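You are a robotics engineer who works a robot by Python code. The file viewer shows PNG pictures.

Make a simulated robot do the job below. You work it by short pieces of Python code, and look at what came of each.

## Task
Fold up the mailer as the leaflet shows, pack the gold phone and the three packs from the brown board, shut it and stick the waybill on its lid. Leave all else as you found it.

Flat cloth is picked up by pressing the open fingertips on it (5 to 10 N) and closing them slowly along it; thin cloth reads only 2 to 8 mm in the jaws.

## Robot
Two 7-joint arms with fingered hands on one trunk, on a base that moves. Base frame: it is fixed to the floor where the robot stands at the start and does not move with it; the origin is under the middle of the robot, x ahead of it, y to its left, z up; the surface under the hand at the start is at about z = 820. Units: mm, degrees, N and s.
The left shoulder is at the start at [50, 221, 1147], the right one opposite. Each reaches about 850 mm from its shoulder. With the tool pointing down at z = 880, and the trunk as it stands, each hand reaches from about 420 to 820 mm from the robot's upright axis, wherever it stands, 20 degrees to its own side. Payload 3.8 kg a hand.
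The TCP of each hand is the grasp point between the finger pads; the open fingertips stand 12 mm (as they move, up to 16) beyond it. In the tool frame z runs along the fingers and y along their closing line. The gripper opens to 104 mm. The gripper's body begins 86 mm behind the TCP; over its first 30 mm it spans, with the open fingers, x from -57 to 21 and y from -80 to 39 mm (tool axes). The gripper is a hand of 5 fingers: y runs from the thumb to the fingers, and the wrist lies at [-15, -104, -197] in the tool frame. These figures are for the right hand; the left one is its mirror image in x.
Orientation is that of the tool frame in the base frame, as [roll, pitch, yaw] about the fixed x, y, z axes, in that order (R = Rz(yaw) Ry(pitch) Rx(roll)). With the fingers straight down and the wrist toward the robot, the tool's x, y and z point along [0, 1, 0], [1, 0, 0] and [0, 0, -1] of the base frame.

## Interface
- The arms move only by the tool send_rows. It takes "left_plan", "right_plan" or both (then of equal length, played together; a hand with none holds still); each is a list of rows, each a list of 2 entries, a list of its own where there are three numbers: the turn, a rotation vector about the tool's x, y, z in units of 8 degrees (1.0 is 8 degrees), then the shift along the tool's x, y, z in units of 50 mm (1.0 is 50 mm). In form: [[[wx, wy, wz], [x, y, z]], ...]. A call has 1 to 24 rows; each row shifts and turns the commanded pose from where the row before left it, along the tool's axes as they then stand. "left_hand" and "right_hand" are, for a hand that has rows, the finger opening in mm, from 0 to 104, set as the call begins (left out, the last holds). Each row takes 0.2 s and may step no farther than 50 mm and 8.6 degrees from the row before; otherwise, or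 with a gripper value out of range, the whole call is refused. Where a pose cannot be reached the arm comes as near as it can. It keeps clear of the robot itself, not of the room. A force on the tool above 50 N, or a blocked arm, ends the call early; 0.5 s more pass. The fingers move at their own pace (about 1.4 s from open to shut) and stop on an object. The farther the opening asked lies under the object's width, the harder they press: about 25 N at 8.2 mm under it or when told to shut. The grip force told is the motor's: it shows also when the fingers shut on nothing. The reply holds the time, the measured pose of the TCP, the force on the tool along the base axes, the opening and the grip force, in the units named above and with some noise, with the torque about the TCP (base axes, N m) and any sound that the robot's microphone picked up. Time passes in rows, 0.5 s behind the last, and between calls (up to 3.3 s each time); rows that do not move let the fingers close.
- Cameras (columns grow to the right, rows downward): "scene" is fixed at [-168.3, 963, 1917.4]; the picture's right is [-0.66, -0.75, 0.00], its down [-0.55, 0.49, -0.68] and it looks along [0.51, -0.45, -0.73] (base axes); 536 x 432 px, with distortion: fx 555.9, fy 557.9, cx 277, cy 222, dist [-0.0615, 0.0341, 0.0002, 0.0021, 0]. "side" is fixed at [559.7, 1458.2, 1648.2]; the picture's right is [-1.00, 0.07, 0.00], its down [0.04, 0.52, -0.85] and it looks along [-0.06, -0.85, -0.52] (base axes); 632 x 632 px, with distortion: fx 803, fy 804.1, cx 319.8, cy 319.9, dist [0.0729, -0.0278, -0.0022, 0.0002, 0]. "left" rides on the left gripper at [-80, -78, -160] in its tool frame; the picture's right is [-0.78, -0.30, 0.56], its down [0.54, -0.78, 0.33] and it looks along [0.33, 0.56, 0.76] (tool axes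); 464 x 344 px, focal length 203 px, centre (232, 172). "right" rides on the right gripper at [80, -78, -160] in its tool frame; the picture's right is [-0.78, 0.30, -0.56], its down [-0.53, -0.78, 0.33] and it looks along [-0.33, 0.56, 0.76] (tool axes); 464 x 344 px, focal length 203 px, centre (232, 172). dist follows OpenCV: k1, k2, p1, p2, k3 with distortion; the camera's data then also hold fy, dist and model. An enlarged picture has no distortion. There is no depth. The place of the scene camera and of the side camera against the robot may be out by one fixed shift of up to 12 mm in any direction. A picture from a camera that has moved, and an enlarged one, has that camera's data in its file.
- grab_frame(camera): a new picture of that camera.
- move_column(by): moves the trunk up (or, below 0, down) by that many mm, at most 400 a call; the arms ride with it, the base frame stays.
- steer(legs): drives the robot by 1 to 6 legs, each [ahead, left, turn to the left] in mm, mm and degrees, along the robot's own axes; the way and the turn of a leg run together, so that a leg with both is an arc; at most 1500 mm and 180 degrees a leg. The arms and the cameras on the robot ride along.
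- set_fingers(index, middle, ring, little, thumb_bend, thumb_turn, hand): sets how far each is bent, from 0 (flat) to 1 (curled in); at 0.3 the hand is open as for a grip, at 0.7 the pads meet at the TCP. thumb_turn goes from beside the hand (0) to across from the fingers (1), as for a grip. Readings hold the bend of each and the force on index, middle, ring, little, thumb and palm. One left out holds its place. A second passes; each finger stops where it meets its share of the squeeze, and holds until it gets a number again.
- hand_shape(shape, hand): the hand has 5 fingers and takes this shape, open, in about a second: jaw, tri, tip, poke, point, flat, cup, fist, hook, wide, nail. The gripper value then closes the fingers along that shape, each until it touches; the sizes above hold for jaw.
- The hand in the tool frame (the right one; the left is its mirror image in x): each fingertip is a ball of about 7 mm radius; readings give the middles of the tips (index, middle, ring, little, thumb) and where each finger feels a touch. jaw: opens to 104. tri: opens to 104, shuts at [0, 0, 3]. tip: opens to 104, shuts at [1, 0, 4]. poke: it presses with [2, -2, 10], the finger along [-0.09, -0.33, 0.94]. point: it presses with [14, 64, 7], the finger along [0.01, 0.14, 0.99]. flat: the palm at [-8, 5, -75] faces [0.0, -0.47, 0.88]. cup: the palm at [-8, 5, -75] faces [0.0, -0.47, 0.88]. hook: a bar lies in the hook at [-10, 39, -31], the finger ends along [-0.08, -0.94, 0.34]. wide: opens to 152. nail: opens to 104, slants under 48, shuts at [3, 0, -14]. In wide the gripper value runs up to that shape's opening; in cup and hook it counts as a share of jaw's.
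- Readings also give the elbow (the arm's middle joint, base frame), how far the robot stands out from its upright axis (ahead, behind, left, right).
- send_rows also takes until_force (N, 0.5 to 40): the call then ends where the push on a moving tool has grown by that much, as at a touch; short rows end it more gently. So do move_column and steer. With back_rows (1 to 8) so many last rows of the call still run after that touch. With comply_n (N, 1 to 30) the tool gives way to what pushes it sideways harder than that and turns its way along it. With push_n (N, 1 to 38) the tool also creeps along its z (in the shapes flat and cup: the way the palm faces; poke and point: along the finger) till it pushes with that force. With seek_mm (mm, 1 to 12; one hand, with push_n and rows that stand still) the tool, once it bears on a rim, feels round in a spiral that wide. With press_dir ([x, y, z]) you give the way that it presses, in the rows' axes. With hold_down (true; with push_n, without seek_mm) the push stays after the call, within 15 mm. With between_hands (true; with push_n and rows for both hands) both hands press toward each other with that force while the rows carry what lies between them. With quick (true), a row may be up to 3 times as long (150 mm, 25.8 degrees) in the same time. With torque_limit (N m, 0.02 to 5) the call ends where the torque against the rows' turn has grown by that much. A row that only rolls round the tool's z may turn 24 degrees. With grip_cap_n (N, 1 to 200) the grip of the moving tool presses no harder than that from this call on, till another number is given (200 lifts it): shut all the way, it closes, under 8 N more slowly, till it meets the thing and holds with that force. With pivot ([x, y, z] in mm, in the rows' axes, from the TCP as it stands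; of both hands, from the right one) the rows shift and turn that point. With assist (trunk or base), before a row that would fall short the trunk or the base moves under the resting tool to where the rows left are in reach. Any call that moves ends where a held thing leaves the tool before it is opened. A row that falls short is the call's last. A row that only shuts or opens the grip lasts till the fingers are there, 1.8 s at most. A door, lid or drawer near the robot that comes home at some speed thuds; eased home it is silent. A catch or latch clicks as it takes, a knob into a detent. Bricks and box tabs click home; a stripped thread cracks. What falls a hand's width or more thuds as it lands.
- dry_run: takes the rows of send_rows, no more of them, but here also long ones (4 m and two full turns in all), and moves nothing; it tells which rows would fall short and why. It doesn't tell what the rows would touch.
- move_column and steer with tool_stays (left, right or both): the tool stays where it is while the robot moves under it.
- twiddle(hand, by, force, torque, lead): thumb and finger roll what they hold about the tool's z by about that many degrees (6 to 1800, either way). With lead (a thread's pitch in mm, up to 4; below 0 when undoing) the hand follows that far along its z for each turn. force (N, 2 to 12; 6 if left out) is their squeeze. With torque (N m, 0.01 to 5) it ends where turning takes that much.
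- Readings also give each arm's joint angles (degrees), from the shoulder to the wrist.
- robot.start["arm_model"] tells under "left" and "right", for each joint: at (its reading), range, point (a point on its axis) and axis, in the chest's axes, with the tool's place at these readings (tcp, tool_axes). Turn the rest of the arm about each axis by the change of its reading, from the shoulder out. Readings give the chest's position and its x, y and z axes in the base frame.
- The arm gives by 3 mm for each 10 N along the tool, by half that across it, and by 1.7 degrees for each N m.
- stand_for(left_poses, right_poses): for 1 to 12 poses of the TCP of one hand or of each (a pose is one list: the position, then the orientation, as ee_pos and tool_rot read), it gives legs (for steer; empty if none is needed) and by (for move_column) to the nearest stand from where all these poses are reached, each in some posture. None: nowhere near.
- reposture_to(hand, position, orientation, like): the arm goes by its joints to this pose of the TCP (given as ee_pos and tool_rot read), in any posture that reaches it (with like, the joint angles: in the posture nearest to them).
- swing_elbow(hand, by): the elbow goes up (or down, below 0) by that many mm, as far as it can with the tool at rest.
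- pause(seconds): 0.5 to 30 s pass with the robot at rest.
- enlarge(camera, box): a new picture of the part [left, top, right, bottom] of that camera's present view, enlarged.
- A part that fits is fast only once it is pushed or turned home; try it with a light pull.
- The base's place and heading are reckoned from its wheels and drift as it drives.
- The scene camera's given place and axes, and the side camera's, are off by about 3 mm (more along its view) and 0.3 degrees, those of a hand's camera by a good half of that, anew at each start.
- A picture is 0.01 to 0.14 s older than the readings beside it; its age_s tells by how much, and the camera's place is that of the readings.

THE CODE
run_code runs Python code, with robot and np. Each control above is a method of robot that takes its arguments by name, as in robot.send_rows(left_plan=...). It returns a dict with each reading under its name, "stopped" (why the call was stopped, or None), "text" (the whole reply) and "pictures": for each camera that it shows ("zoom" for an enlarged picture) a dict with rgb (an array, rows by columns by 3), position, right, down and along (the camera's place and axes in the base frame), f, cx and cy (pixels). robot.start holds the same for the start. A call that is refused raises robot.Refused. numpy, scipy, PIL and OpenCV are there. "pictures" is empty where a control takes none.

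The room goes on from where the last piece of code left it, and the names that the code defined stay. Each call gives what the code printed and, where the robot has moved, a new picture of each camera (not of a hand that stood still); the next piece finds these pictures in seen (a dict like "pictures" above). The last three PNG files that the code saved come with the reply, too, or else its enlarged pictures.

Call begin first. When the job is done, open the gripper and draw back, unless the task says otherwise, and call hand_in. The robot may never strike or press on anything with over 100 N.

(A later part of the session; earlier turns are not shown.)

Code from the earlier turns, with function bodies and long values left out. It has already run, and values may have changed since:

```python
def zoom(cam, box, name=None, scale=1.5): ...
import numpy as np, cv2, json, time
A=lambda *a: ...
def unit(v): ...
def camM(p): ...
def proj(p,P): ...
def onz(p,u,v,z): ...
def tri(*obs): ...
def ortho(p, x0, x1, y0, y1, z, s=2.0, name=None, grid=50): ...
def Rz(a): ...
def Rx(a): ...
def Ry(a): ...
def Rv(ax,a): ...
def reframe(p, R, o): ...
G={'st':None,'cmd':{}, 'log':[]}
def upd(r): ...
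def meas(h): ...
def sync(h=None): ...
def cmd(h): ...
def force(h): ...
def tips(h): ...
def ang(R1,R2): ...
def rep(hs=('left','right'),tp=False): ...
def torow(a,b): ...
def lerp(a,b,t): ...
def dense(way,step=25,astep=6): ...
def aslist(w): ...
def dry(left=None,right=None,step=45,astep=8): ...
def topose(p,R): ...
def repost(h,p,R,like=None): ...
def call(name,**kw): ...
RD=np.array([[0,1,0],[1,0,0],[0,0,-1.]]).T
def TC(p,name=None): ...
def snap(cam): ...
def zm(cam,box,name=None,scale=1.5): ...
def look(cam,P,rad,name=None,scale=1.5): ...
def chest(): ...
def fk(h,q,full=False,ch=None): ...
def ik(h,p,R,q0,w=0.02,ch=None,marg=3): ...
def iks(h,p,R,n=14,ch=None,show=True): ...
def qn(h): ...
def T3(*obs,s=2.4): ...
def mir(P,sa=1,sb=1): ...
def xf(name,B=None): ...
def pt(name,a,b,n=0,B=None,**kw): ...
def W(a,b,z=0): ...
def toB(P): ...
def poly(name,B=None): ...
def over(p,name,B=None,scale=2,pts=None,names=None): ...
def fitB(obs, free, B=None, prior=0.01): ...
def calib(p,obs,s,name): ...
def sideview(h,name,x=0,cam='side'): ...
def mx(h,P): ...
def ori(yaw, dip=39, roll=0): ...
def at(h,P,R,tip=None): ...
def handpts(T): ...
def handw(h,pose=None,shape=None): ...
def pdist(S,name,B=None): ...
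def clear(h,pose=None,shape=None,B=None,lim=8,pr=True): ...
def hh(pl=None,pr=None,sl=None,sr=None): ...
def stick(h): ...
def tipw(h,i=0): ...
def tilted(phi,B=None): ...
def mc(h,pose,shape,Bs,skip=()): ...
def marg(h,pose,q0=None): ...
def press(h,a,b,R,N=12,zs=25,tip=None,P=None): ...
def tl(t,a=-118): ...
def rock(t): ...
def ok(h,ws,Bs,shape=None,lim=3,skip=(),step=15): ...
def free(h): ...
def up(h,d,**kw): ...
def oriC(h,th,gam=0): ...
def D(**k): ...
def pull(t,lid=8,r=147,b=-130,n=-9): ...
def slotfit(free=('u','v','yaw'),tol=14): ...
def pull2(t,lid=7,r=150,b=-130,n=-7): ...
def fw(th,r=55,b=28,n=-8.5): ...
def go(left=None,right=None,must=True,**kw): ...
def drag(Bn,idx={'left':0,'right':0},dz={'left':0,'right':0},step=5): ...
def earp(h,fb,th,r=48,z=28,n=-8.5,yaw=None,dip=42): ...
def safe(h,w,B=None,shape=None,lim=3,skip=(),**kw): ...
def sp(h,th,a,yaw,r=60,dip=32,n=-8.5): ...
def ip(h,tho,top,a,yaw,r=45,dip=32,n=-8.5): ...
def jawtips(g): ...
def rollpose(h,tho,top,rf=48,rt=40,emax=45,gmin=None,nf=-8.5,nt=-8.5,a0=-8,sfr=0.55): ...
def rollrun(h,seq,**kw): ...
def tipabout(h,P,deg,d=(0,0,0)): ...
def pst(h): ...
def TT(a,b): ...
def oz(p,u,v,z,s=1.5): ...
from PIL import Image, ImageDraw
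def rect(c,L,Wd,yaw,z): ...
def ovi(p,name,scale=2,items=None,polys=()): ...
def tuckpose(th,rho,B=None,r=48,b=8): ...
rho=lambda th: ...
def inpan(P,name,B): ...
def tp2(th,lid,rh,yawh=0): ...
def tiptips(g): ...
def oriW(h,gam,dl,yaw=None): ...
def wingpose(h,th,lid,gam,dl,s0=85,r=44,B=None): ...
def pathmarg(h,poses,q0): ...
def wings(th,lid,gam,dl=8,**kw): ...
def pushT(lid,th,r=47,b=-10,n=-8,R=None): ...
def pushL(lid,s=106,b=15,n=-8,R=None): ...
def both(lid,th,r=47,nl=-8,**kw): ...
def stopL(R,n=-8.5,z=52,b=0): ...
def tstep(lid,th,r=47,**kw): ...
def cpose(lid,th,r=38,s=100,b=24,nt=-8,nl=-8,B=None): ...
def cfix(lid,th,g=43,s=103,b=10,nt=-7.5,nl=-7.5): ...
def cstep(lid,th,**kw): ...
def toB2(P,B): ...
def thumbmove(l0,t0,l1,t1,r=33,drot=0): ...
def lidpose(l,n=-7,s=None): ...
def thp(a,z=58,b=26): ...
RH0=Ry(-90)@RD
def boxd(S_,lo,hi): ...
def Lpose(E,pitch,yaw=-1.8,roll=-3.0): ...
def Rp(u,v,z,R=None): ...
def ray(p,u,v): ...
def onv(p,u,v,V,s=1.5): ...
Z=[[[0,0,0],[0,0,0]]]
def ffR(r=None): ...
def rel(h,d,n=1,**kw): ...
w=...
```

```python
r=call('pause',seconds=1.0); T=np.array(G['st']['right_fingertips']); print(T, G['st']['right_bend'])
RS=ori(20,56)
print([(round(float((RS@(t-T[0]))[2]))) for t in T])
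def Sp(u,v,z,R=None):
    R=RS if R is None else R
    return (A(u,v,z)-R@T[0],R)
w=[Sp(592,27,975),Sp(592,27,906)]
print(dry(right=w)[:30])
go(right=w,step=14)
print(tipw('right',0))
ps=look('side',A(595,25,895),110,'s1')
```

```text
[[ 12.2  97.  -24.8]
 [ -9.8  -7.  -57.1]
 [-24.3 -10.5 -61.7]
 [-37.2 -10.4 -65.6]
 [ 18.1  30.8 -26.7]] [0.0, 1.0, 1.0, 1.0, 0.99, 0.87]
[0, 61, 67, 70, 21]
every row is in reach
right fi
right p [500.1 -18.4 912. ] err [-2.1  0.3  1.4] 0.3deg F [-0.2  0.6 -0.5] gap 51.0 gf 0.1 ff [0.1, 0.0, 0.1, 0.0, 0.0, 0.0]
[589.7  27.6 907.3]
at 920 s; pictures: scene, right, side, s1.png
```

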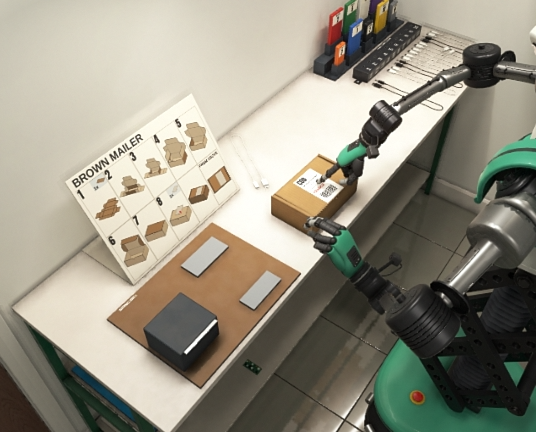

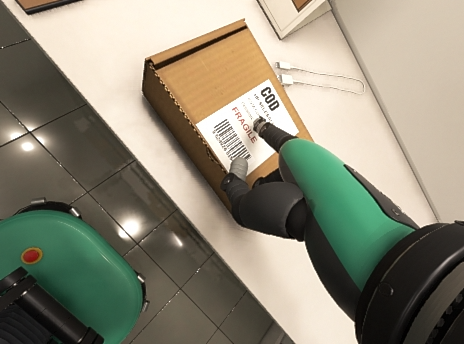

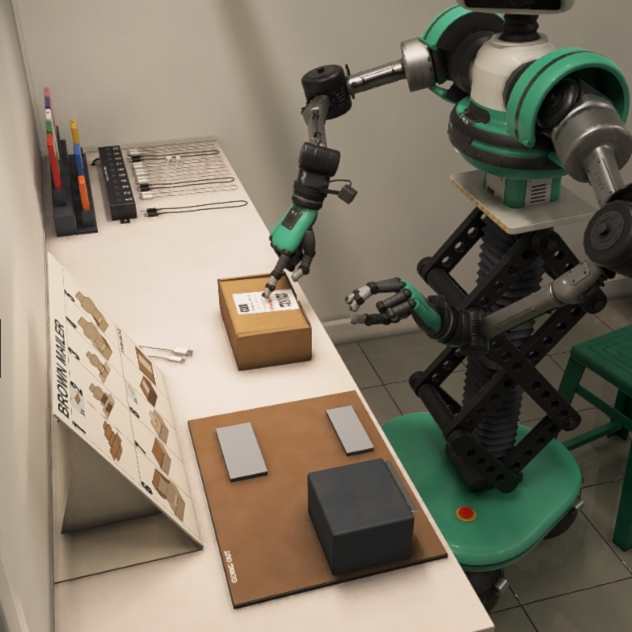

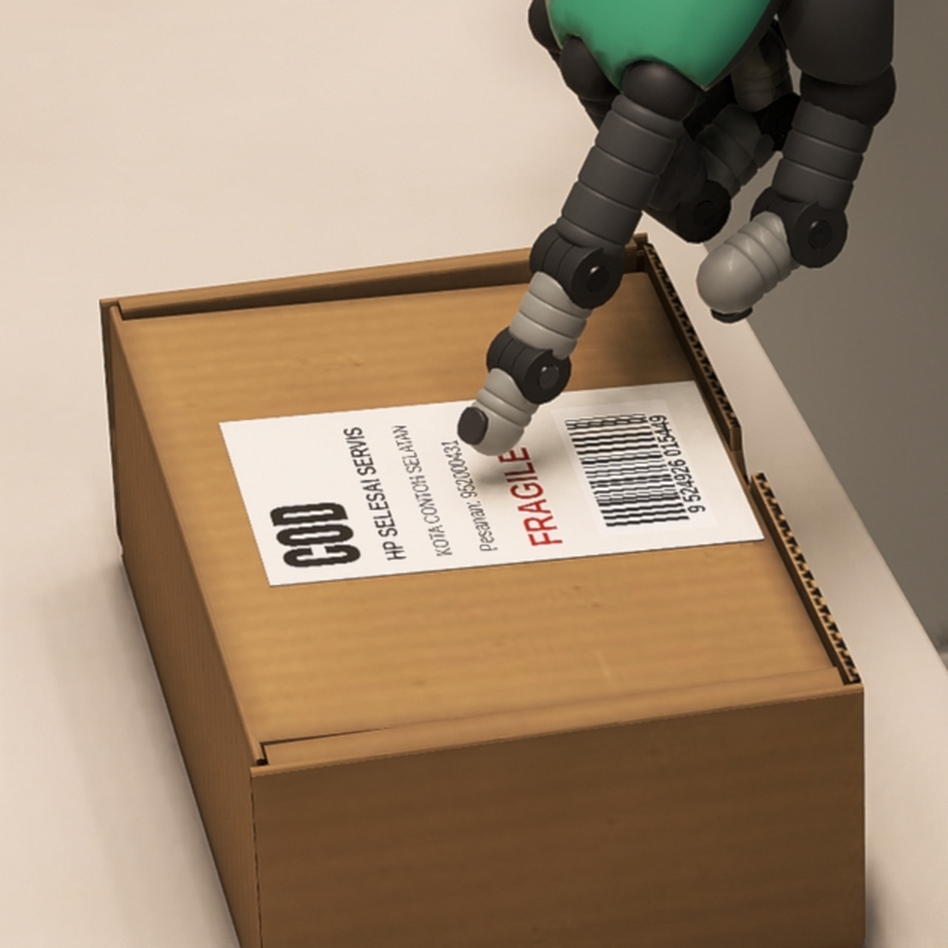

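```python
rel('right',(1,0,-5),3)
for i in range(12):
    r=rel('right',(0,0,-0.7))
    f=r['right_finger forces'][0]; print(tipw('right',0),f)
    if f>=0.5: break
for i in range(2):
    r=rel('right',(3,0.8,0),3)
    print(tipw('right',0),r['right_finger forces'],force('right'))
ps=look('side',A(595,25,895),110,'s1')
```

```text
[591.5  26.7 900.6] 0.1
[591.4  26.8 900.6] 0.1
[590.6  26.2 900.1] 0.1
[590.9  26.3 899.5] 0.0
[591.4  26.1 899.2] 0.0
[591.5  26.3 899.2] 0.2
[594.9  28.6 901.6] 0.0
[593.6  27.5 900.8] 0.1
[593.5  26.1 898.1] 0.2
[592.5  25.4 897.7] 1.8
[590.5  25.1 895.8] [4.5, 0.1, 0.0, 0.0, 0.0, 0.0] [-2.  -0.9  4.5]
[602.6  29.1 899.7] [0.0, 0.1, 0.0, 0.1, 0.0, 0.0] [ 1.   0.2 -0.8]
at 928 s; pictures: scene, right, side, s1.png
```

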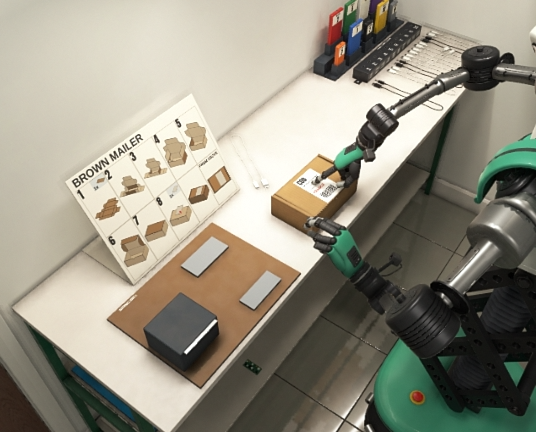

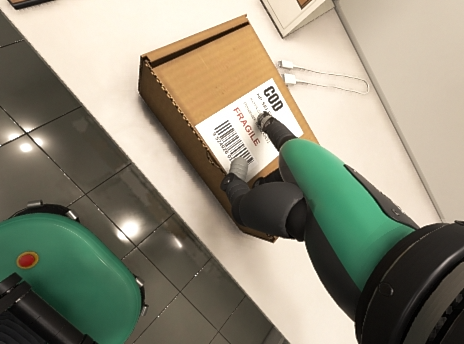

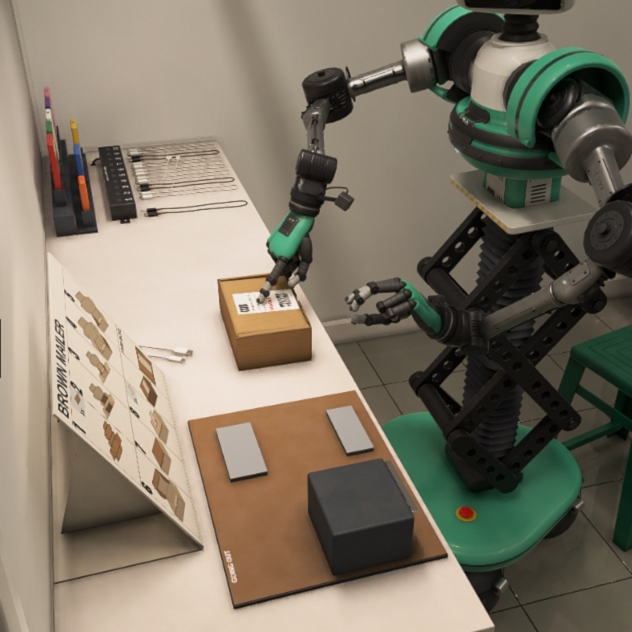

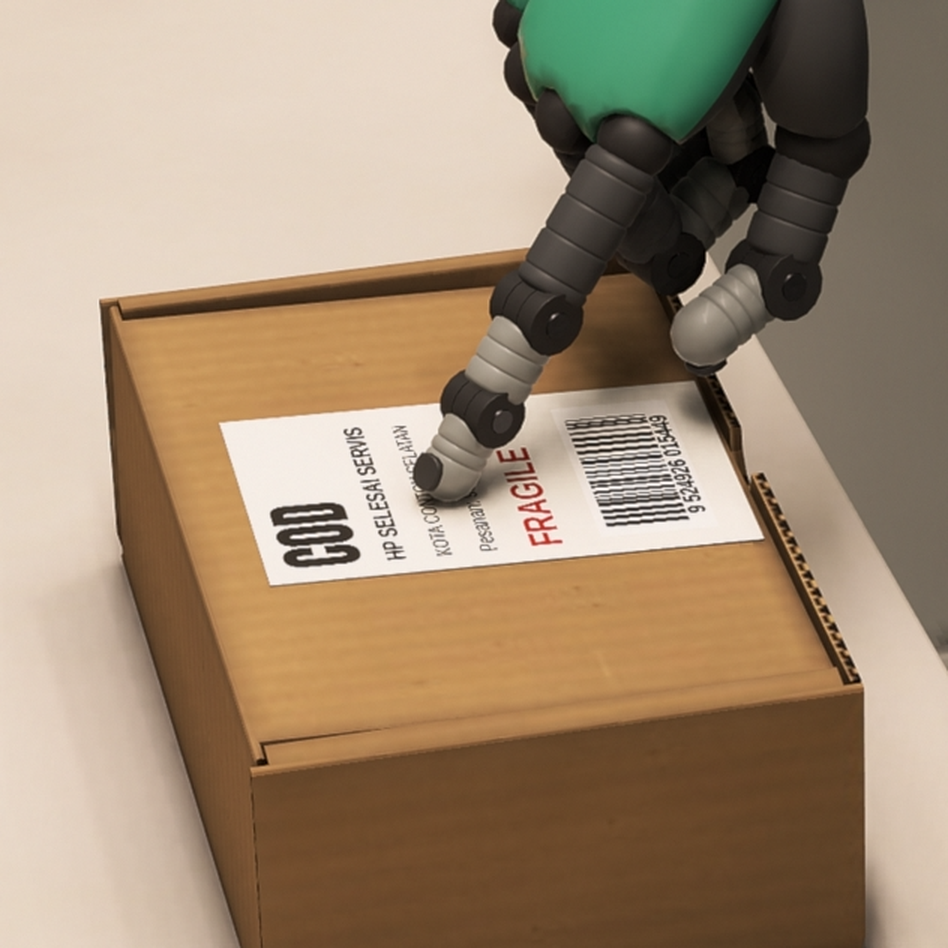

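```python
sync()
go(right=[Sp(603,29,930),Sp(610,20,1000)],step=14,quiet=True)
w=Rp(590,0,1000); print(dry(right=w)[:30])
r=call('hand_shape',shape='poke',hand='right'); call('pause',seconds=1.0); sync('right')
print(G['st']['right_fingertips'])
Rr=Rz(65)@Ry(-12)@RD
w=[Rp(610,10,990),Rp(638,1,940),Rp(638,1,905)]
print(dry(right=w)[:30]); go(right=w,step=14)
print(tipw('right',0))
dn=(Rr.T@A(0,0,-1)).tolist()
r=call('send_rows',right_plan=Z*8,push_n=6,press_dir=dn)
print(tipw('right',0),r['right_finger forces'],force('right'))
ps=look('side',A(595,25,895),110,'s1')
```

```text
every row is in reach
right fi
[[3.8, -8.1, -0.6], [-9.3, -4.1, -46.9], [-25.4, -7.1, -55.2], [-36.7, -8.4, -62.5], [15.4, 7.4, -39.5]]
every row is in reach
right fi
right p [638.   -4.  907.3] err [-0.2 -0.7 -1. ] 0.3deg F [1.  0.4 0. ] gap 0.0 gf 0.0 ff [0.0, 0.1, 0.1, 0.1, 0.0, 0.0]
[630.2 -10.7 906.1]
[630.8  -9.9 899.7] [6.4, 0.0, 0.0, 0.0, 0.0, 0.0] [-2.3 -2.3  6.6]
at 938 s; pictures: scene, right, side, s1.png
```

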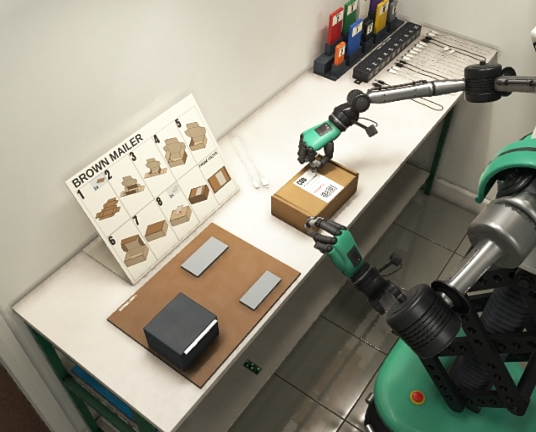

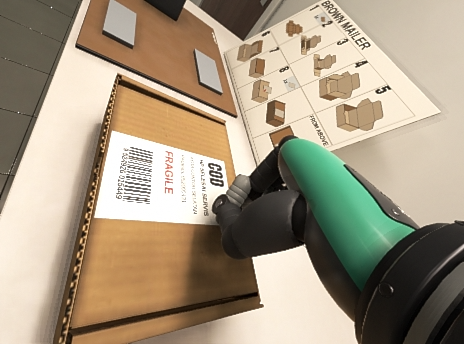

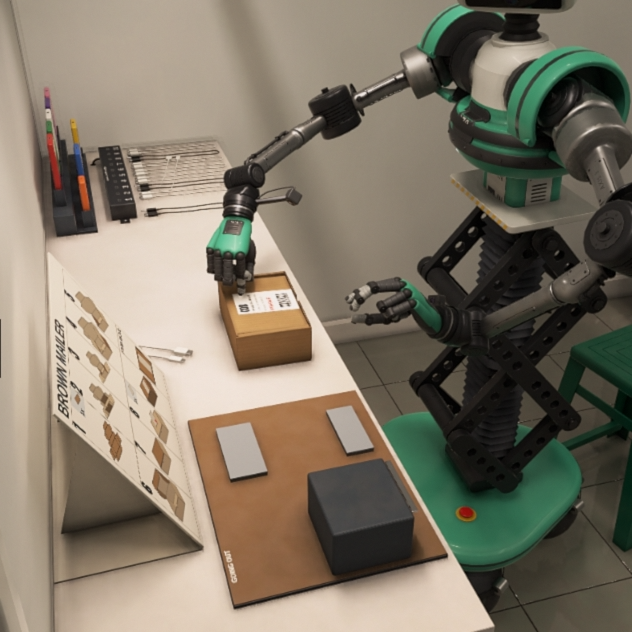

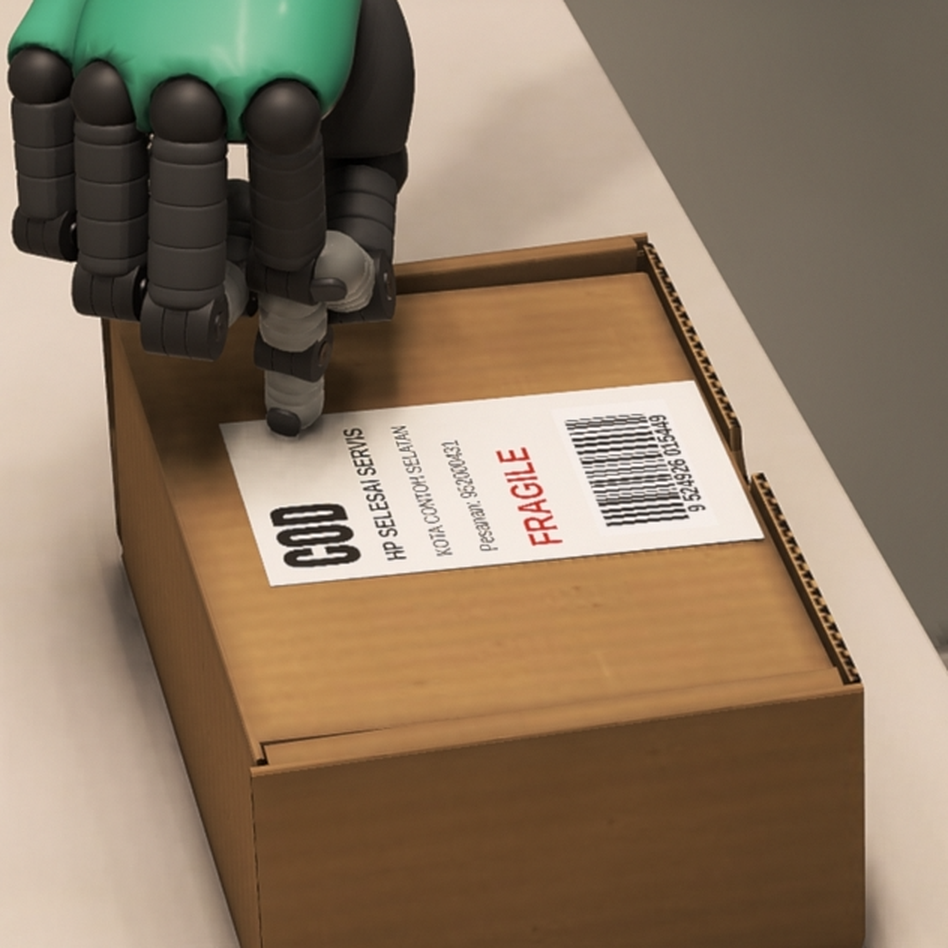

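```python
sync('right'); p0=tipw('right',0)
PT=np.array(G['st']['right_fingertips'][0]); print(PT)
go(right=Rp(p0[0],p0[1],912),step=8,quiet=True)
PT=np.array(G['st']['right_fingertips'][0]); print(PT)
pts=[(636,0),(637,26),(638,52),(593,53),(592,27),(591,1),(548,3),(549,29),(550,55)]
for u,v in pts:
    zc=899.7-(636-u)*0.03
    go(right=[Rp(u,v,911),Rp(u,v,zc+3.5)],step=14,quiet=True)
    r=call('send_rows',right_plan=Z*9,push_n=6,press_dir=dn)
    print((u,v),tipw('right',0),r['right_finger forces'][:5],force('right'),r.get('heard'),r['stopped'])
    p0=tipw('right',0); sync('right')
    go(right=Rp(p0[0],p0[1],911),step=8,quiet=True)
go(right=Rp(570,0,980),step=20)
ps=look('side',A(595,25,880),130,'s1'); pc=look('scene',A(595,25,880),140,'s0')
```

```text
[ 3.8 -8.  -0.1]
[ 3.9 -9.2 -0.9]
(636, 0) [637.6   5.2 900.5] [7.7, 0.0, 0.1, 0.1, 0.1] [-0.4 -1.4  8. ] None None
(637, 26) [638.5  30.  901.1] [5.3, 0.0, 0.1, 0.0, 0.1] [-1.7 -1.8  6.3] None None
(638, 52) [651.5  71.1 899.9] [5.6, 0.0, 0.0, 0.0, 0.1] [0.4 0.3 5.9] None None
(593, 53) [599.6  59.5 897.8] [4.1, 0.0, 0.0, 0.0, 0.0] [-1.1 -2.2  4.9] None None
(592, 27) [600.4  35.4 898.8] [5.9, 0.0, 0.0, 0.0, 0.0] [ 1.1 -0.3  5.6] None None
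(591, 1) [597.   10.2 899.4] [6.2, 0.1, 0.0, 0.0, 0.1] [ 0.2 -0.8  6.6] None None
(548, 3) [554.7  11.9 898.4] [6.9, 0.1, 0.0, 0.1, 0.0] [ 0.5 -1.5  6.7] None None
(549, 29) [555.3  37.5 897.8] [6.3, 0.0, 0.0, 0.0, 0.1] [-1.5  0.3  6.3] None None
(550, 55) [556.7  60.1 898.1] [4.5, 0.0, 0.0, 0.0, 0.1] [ 0.  -1.7  5.2] None None
right p [577.6   5.2 980.2] err [ 0.1 -1.5 -0.8] 0.4deg F [-0.9  0.2  0.8] gap 0.0 gf 0.0 ff [0.1, 0.0, 0.0, 0.0, 0.0, 0.0]
at 979 s; pictures: scene, right, side, s1.png, s0.png
```

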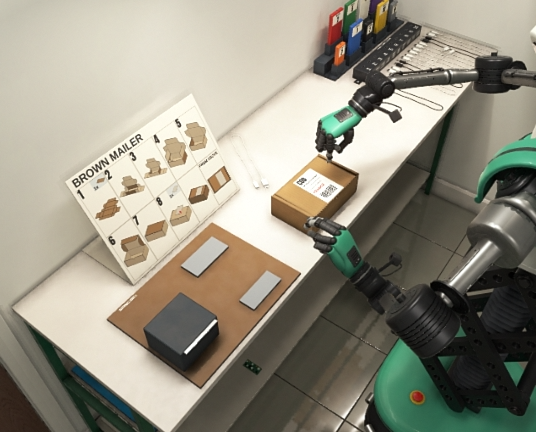

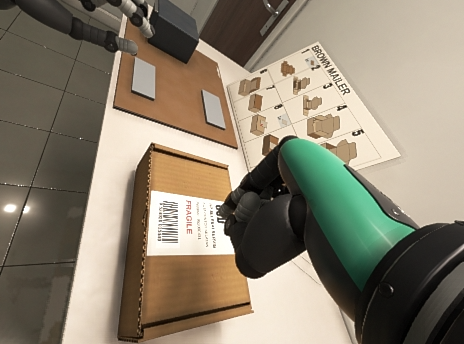

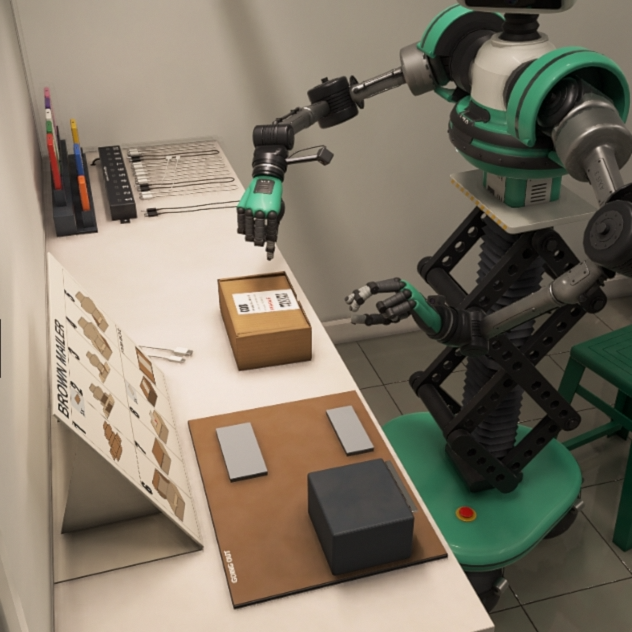

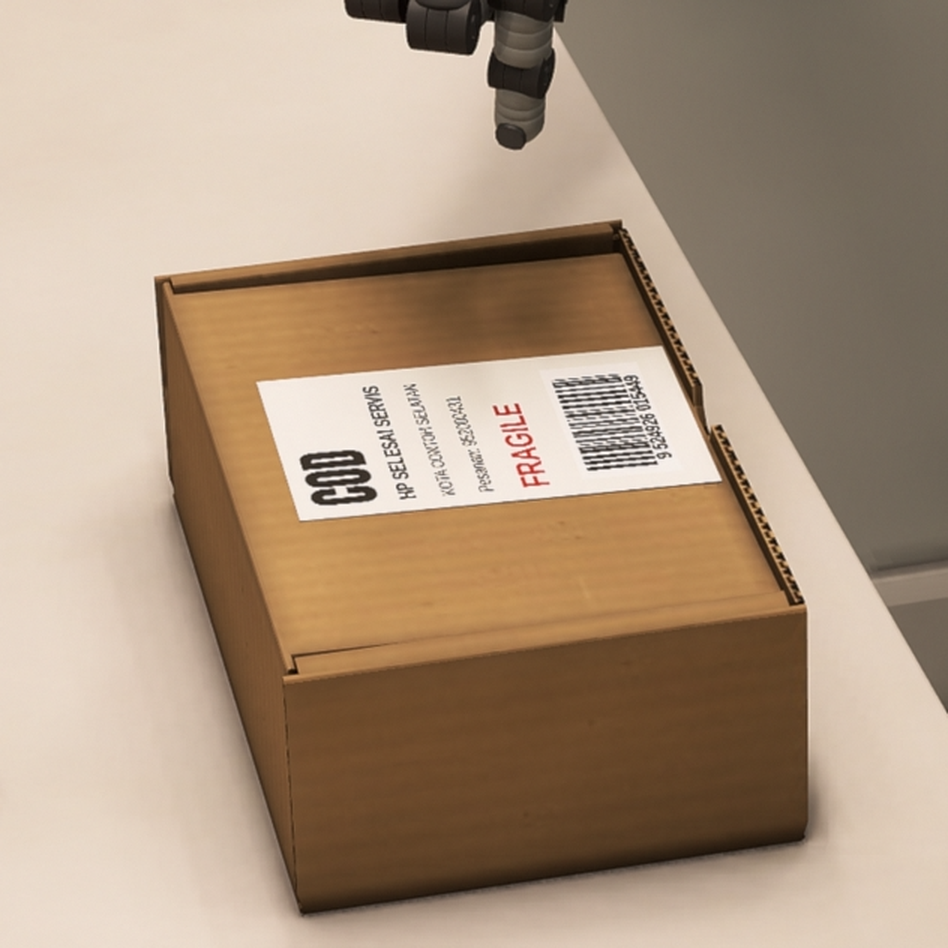

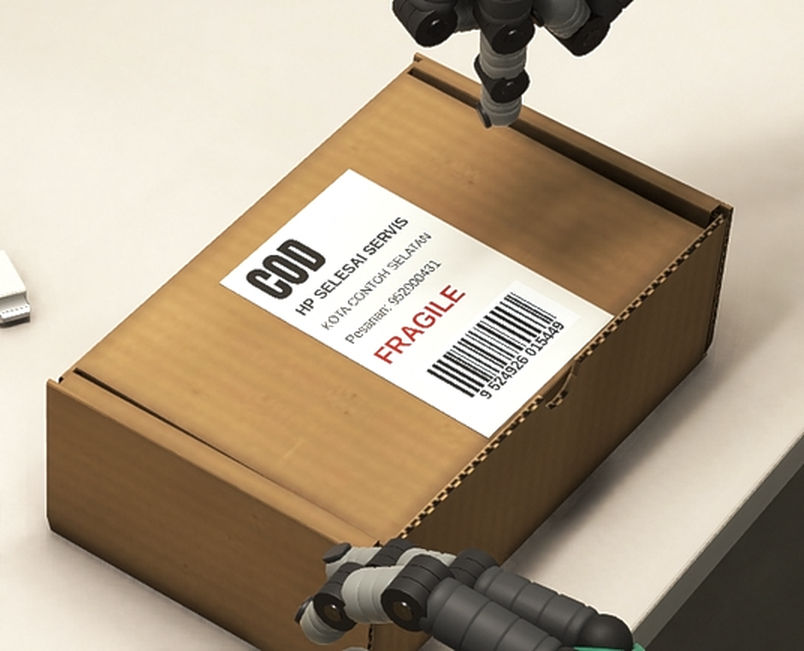

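```python
PT=np.array(G['st']['right_fingertips'][0]); print(PT)
for u,v in [(638,54)]:
    go(right=[Rp(u,v,925),Rp(u,v,903.5)],step=14,quiet=True)
    r=call('send_rows',right_plan=Z*10,push_n=6,press_dir=dn)
    print((u,v),tipw('right',0),r['right_finger forces'][:5],force('right'),r.get('heard'),r['stopped'])
    p0=tipw('right',0); sync('right')
    go(right=Rp(p0[0],p0[1],920),step=8,quiet=True)
w=[Rp(600,0,1000),(A(490,-200,1030),Rz(30)@Ry(-15)@RD)]
print(dry(right=w)[:30]); go(right=w,step=25)
w=(A(480,330,975),Ry(12)@RH0); print(dry(left=w)[:30]); go(left=w,step=25)
ps=look('side',A(595,25,870),130,'s1'); pc=look('scene',A(595,25,870),140,'s0')
pr=look('right',A(595,25,870),140,'r0')
```

```text
[ 1.8 -0.4  2.8]
(638, 54) [638.5  55.1 899.9] [4.8, 0.1, 0.0, 0.1, 0.0] [-1.2  0.1  4.5] None None
every row is in reach
right fi
right p [ 491.6 -199.  1030.8] err [1.6 1.  0.8] 0.5deg F [-0.1  0.2 -0.5] gap 0.0 gf 0.0 ff [0.0, 0.0, 0.1, 0.0, 0.1, 0.0]
every row is in reach
left fin
left p [479.3 331.1 975.2] err [-0.7  1.1  0.2] 0.4deg F [0.7 0.2 0.2] gap 20.2 gf 0.1 ff [0.0, 0.0, 0.0, 0.0, 0.0, 0.1]
at 990 s; pictures: scene, right, left, side, s1.png, s0.png, r0.png
```

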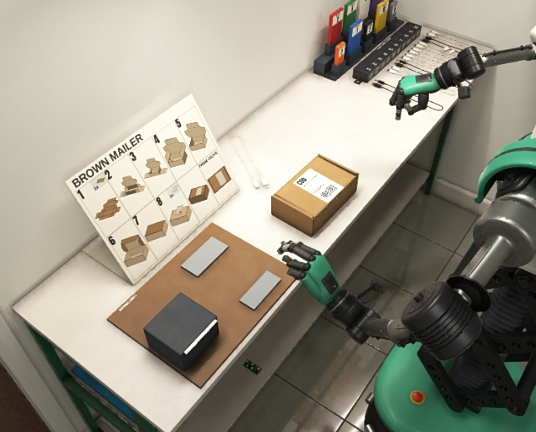

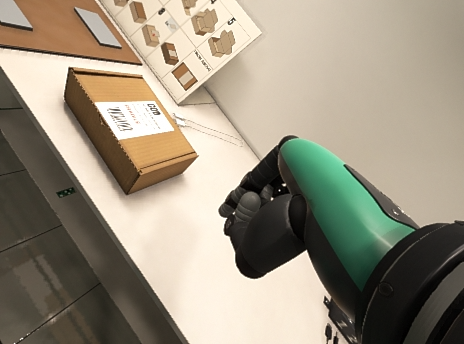

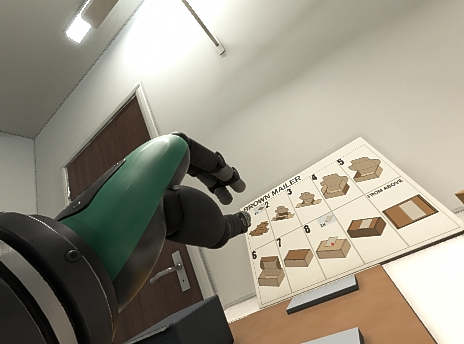

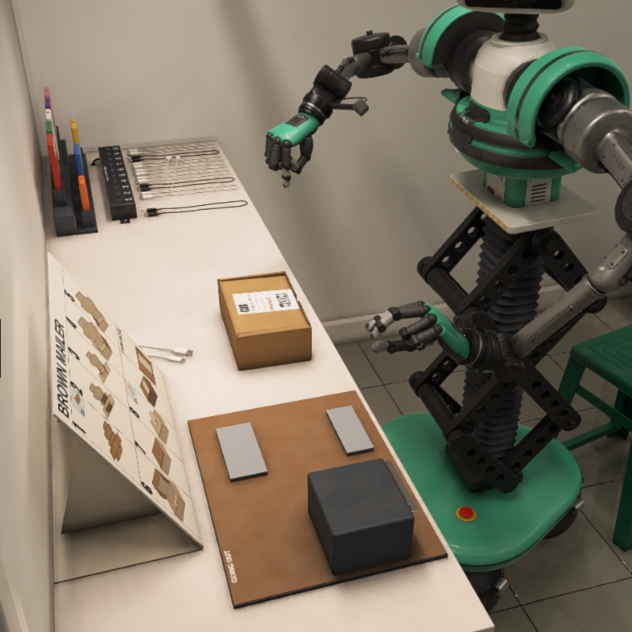

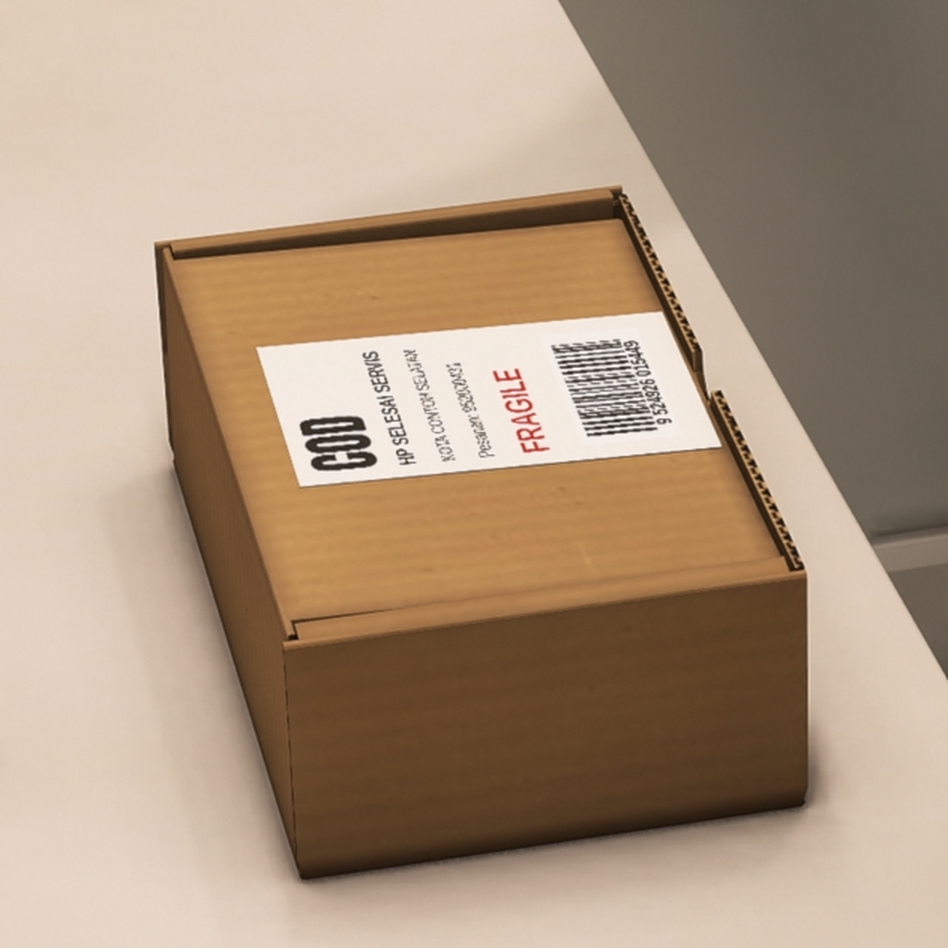

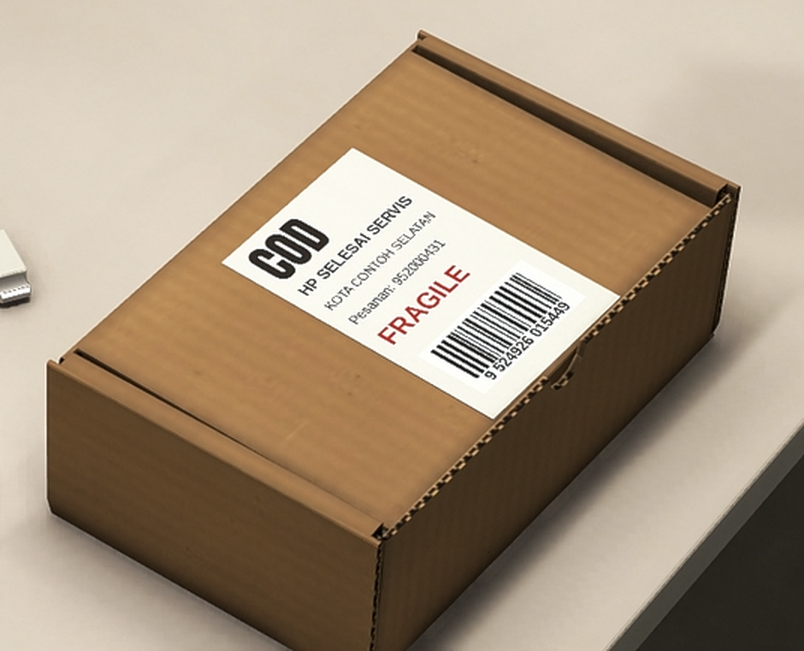

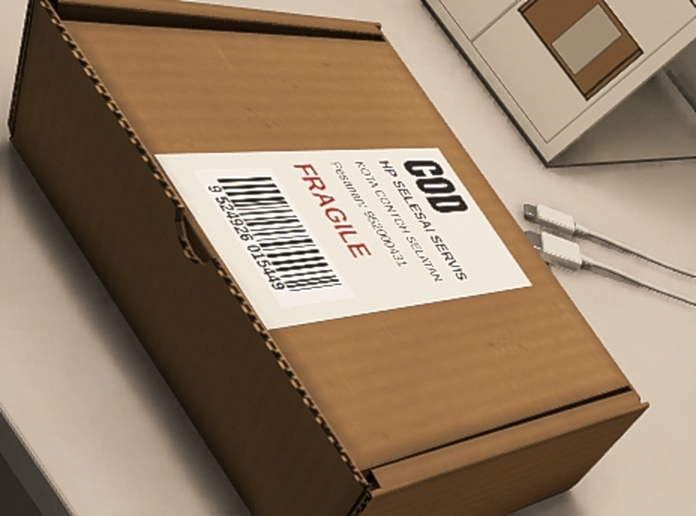

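```python
call('hand_shape',shape='jaw',hand='right'); call('hand_shape',shape='jaw',hand='left'); sync()
wl=(A(450,340,990),Ry(12)@RH0); wr=(A(440,-230,1040),Rz(25)@Ry(-15)@RD)
print(dry(left=wl,right=wr)[:200])
if 'every row' in dry(left=wl,right=wr): go(left=wl,right=wr,lg=104,rg=104,step=15,hold=3,grip_cap_n=200)
call('pause',seconds=10); rep()
for cam in ('scene','side'):
    a=robot.start['pictures'][cam]['rgb']; b=snap(cam)['rgb']
    im=np.hstack([a,b]); Image.fromarray(im).resize((int(im.shape[1]*1.4),int(im.shape[0]*1.4)),Image.BICUBIC).save('cmp_'+cam+'.png')
look('side',A(595,25,870),130,'s1')
```

```text
right hand would fall short: row 1 (row 1: joint 4 at its end (1 is at the shoulder); short by 24.0 mm and 2.0 degrees; the last pose is in reach with the trunk moved by 100.0 mm; with assist the robo
left p [479.4 330.9 975.1] err [-0.1  0.1  0. ] 0.0deg F [ 0.4 -0.2 -0.5] gap 97.4 gf 0.1 ff [0.0, 0.0, 0.1, 0.0, 0.0, 0.0]
right p [ 491.4 -199.  1030.9] err [0.  0.1 0.1] 0.2deg F [-0.2 -0.5 -0.7] gap 96.8 gf 0.1 ff [0.0, 0.0, 0.0, 0.0, 0.0, 0.1]
at 1004 s; pictures: scene, right, left, side, cmp_scene.png, cmp_side.png, s1.png
```

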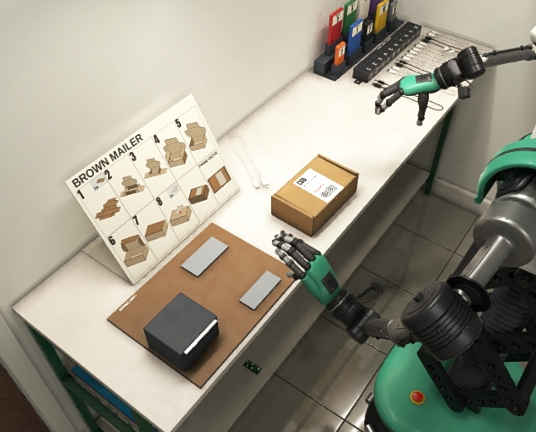

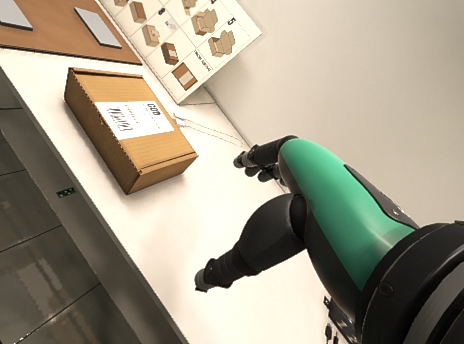

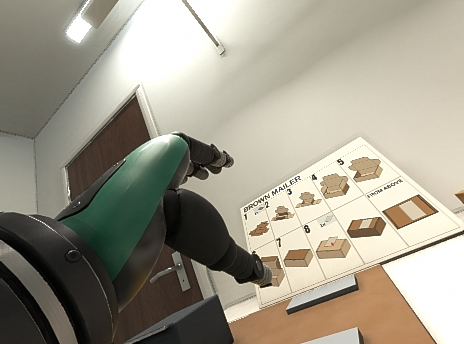

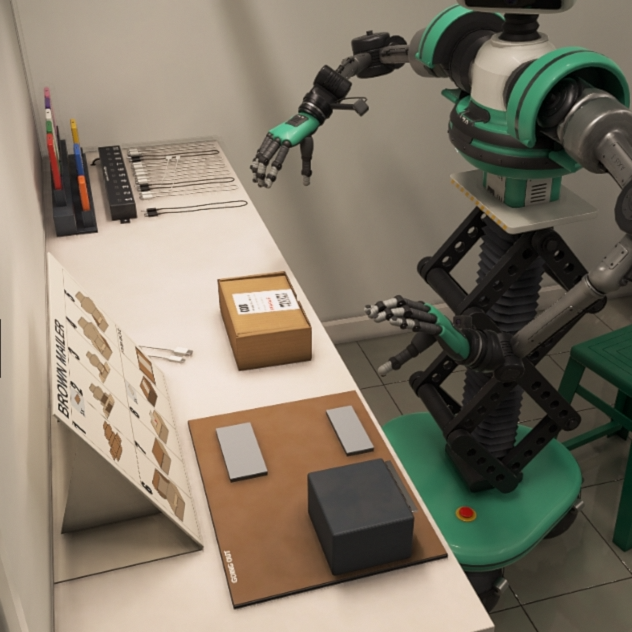

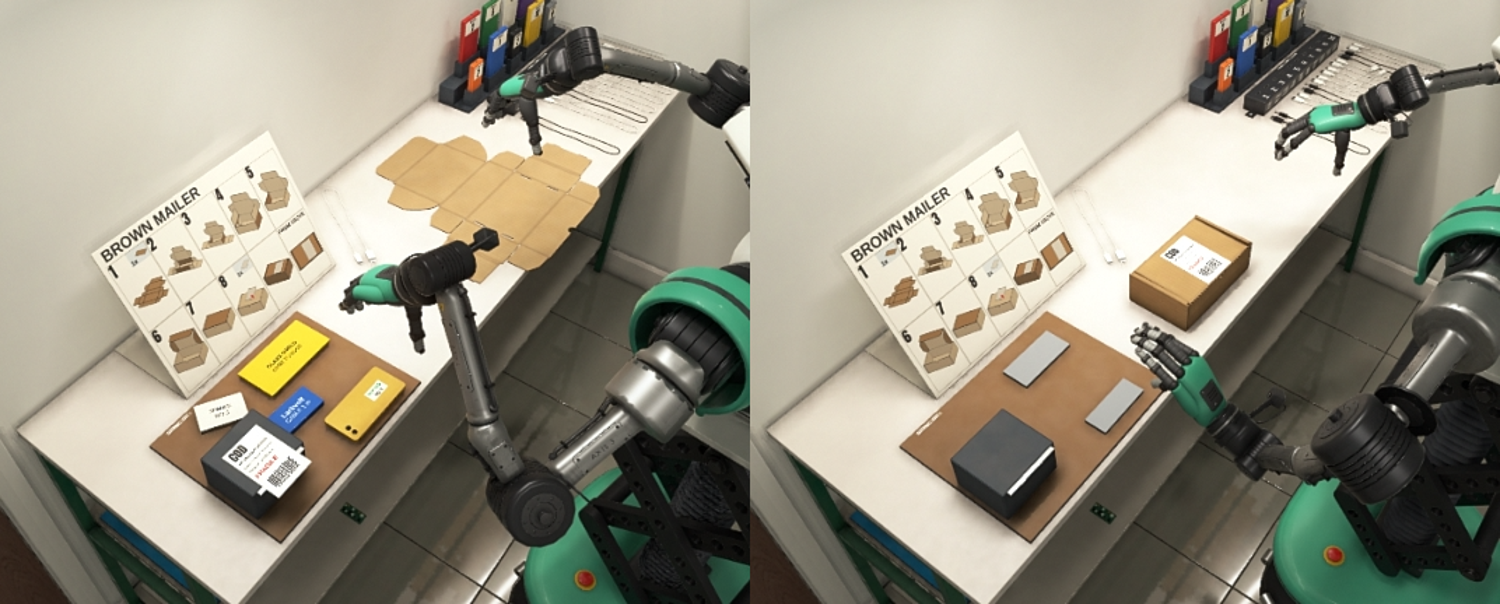

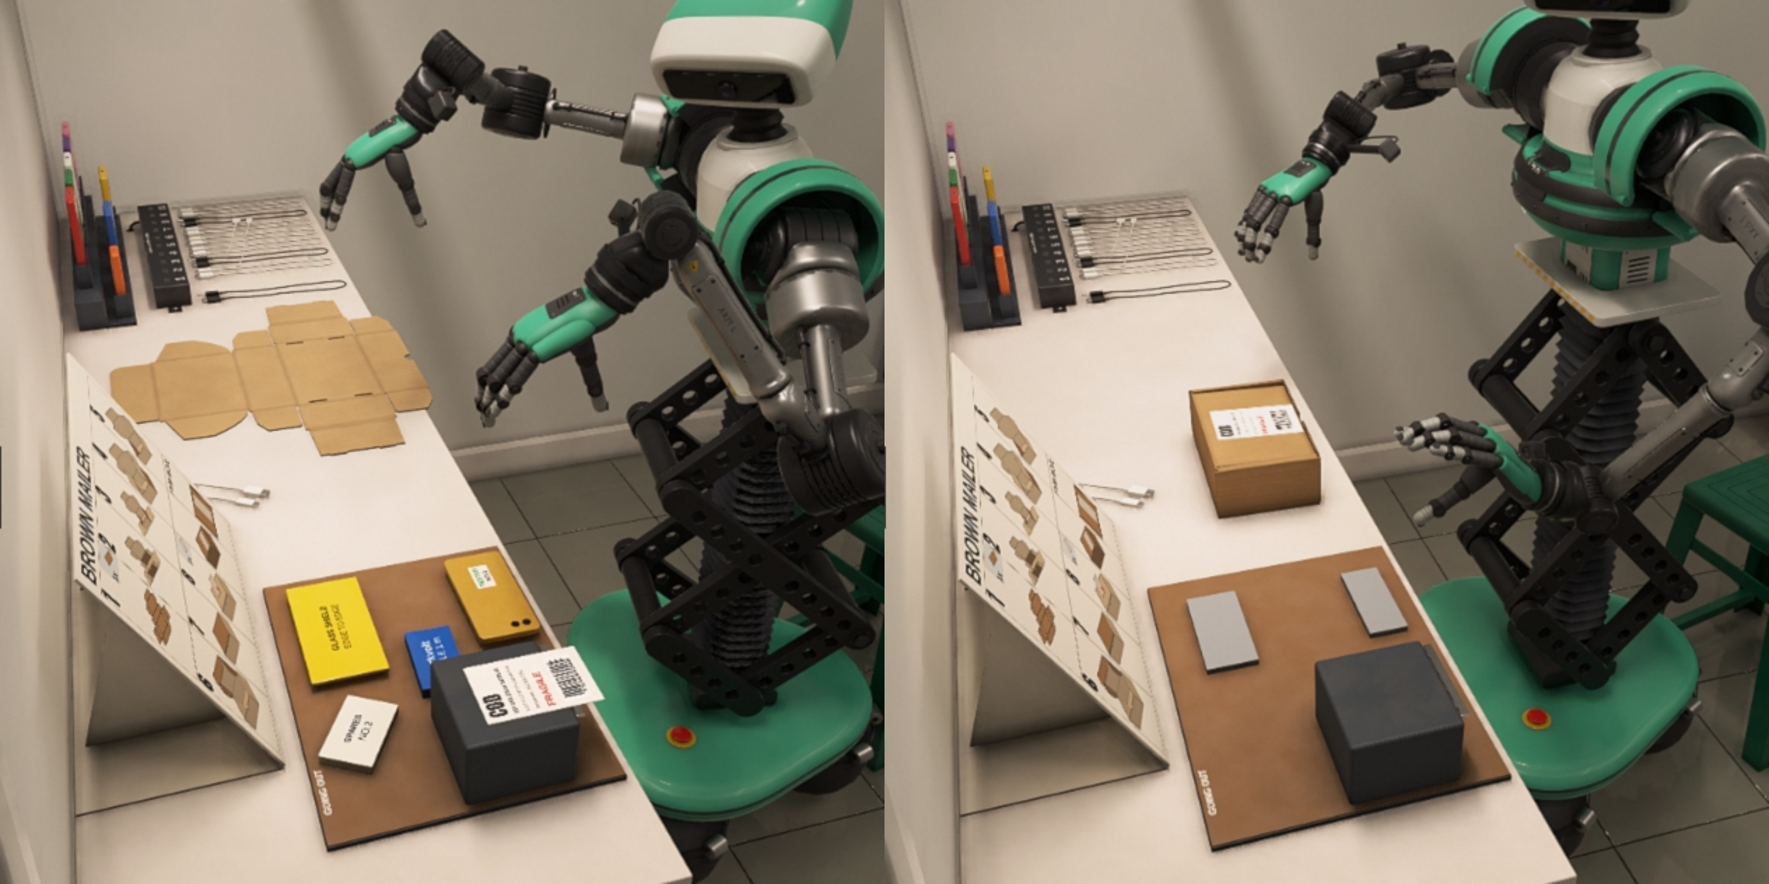

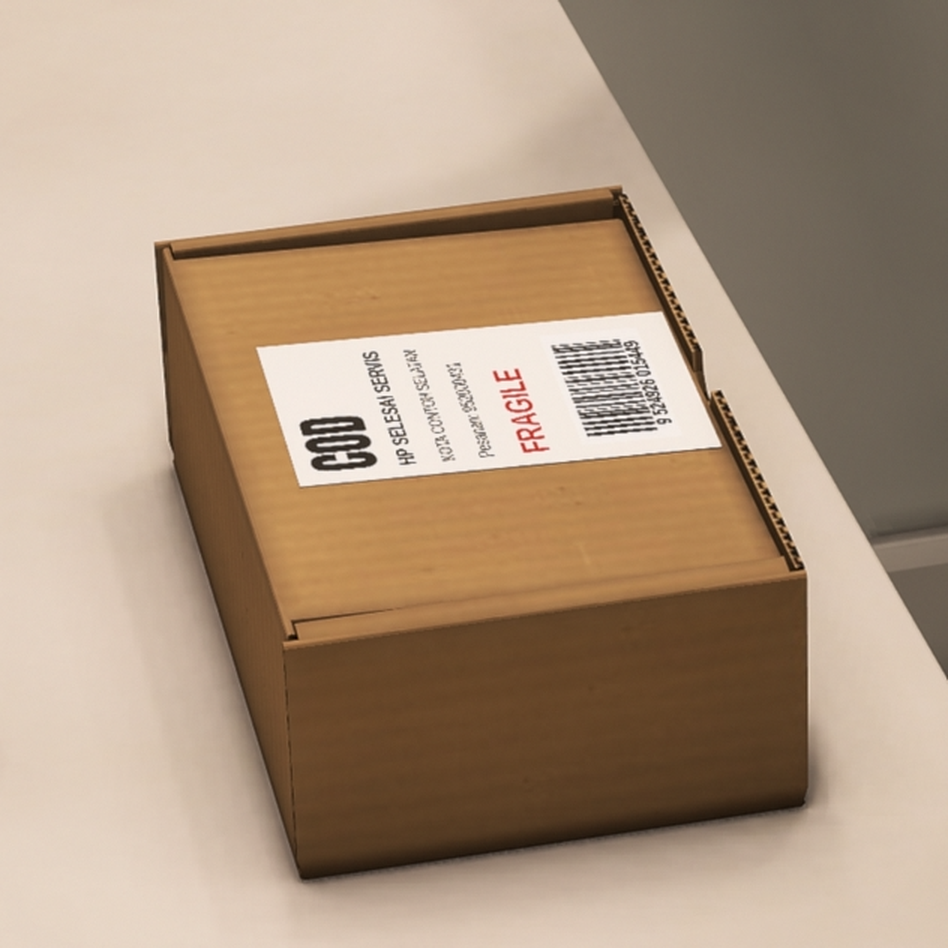

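Request:
hand_in()

```text
Handed in.
```

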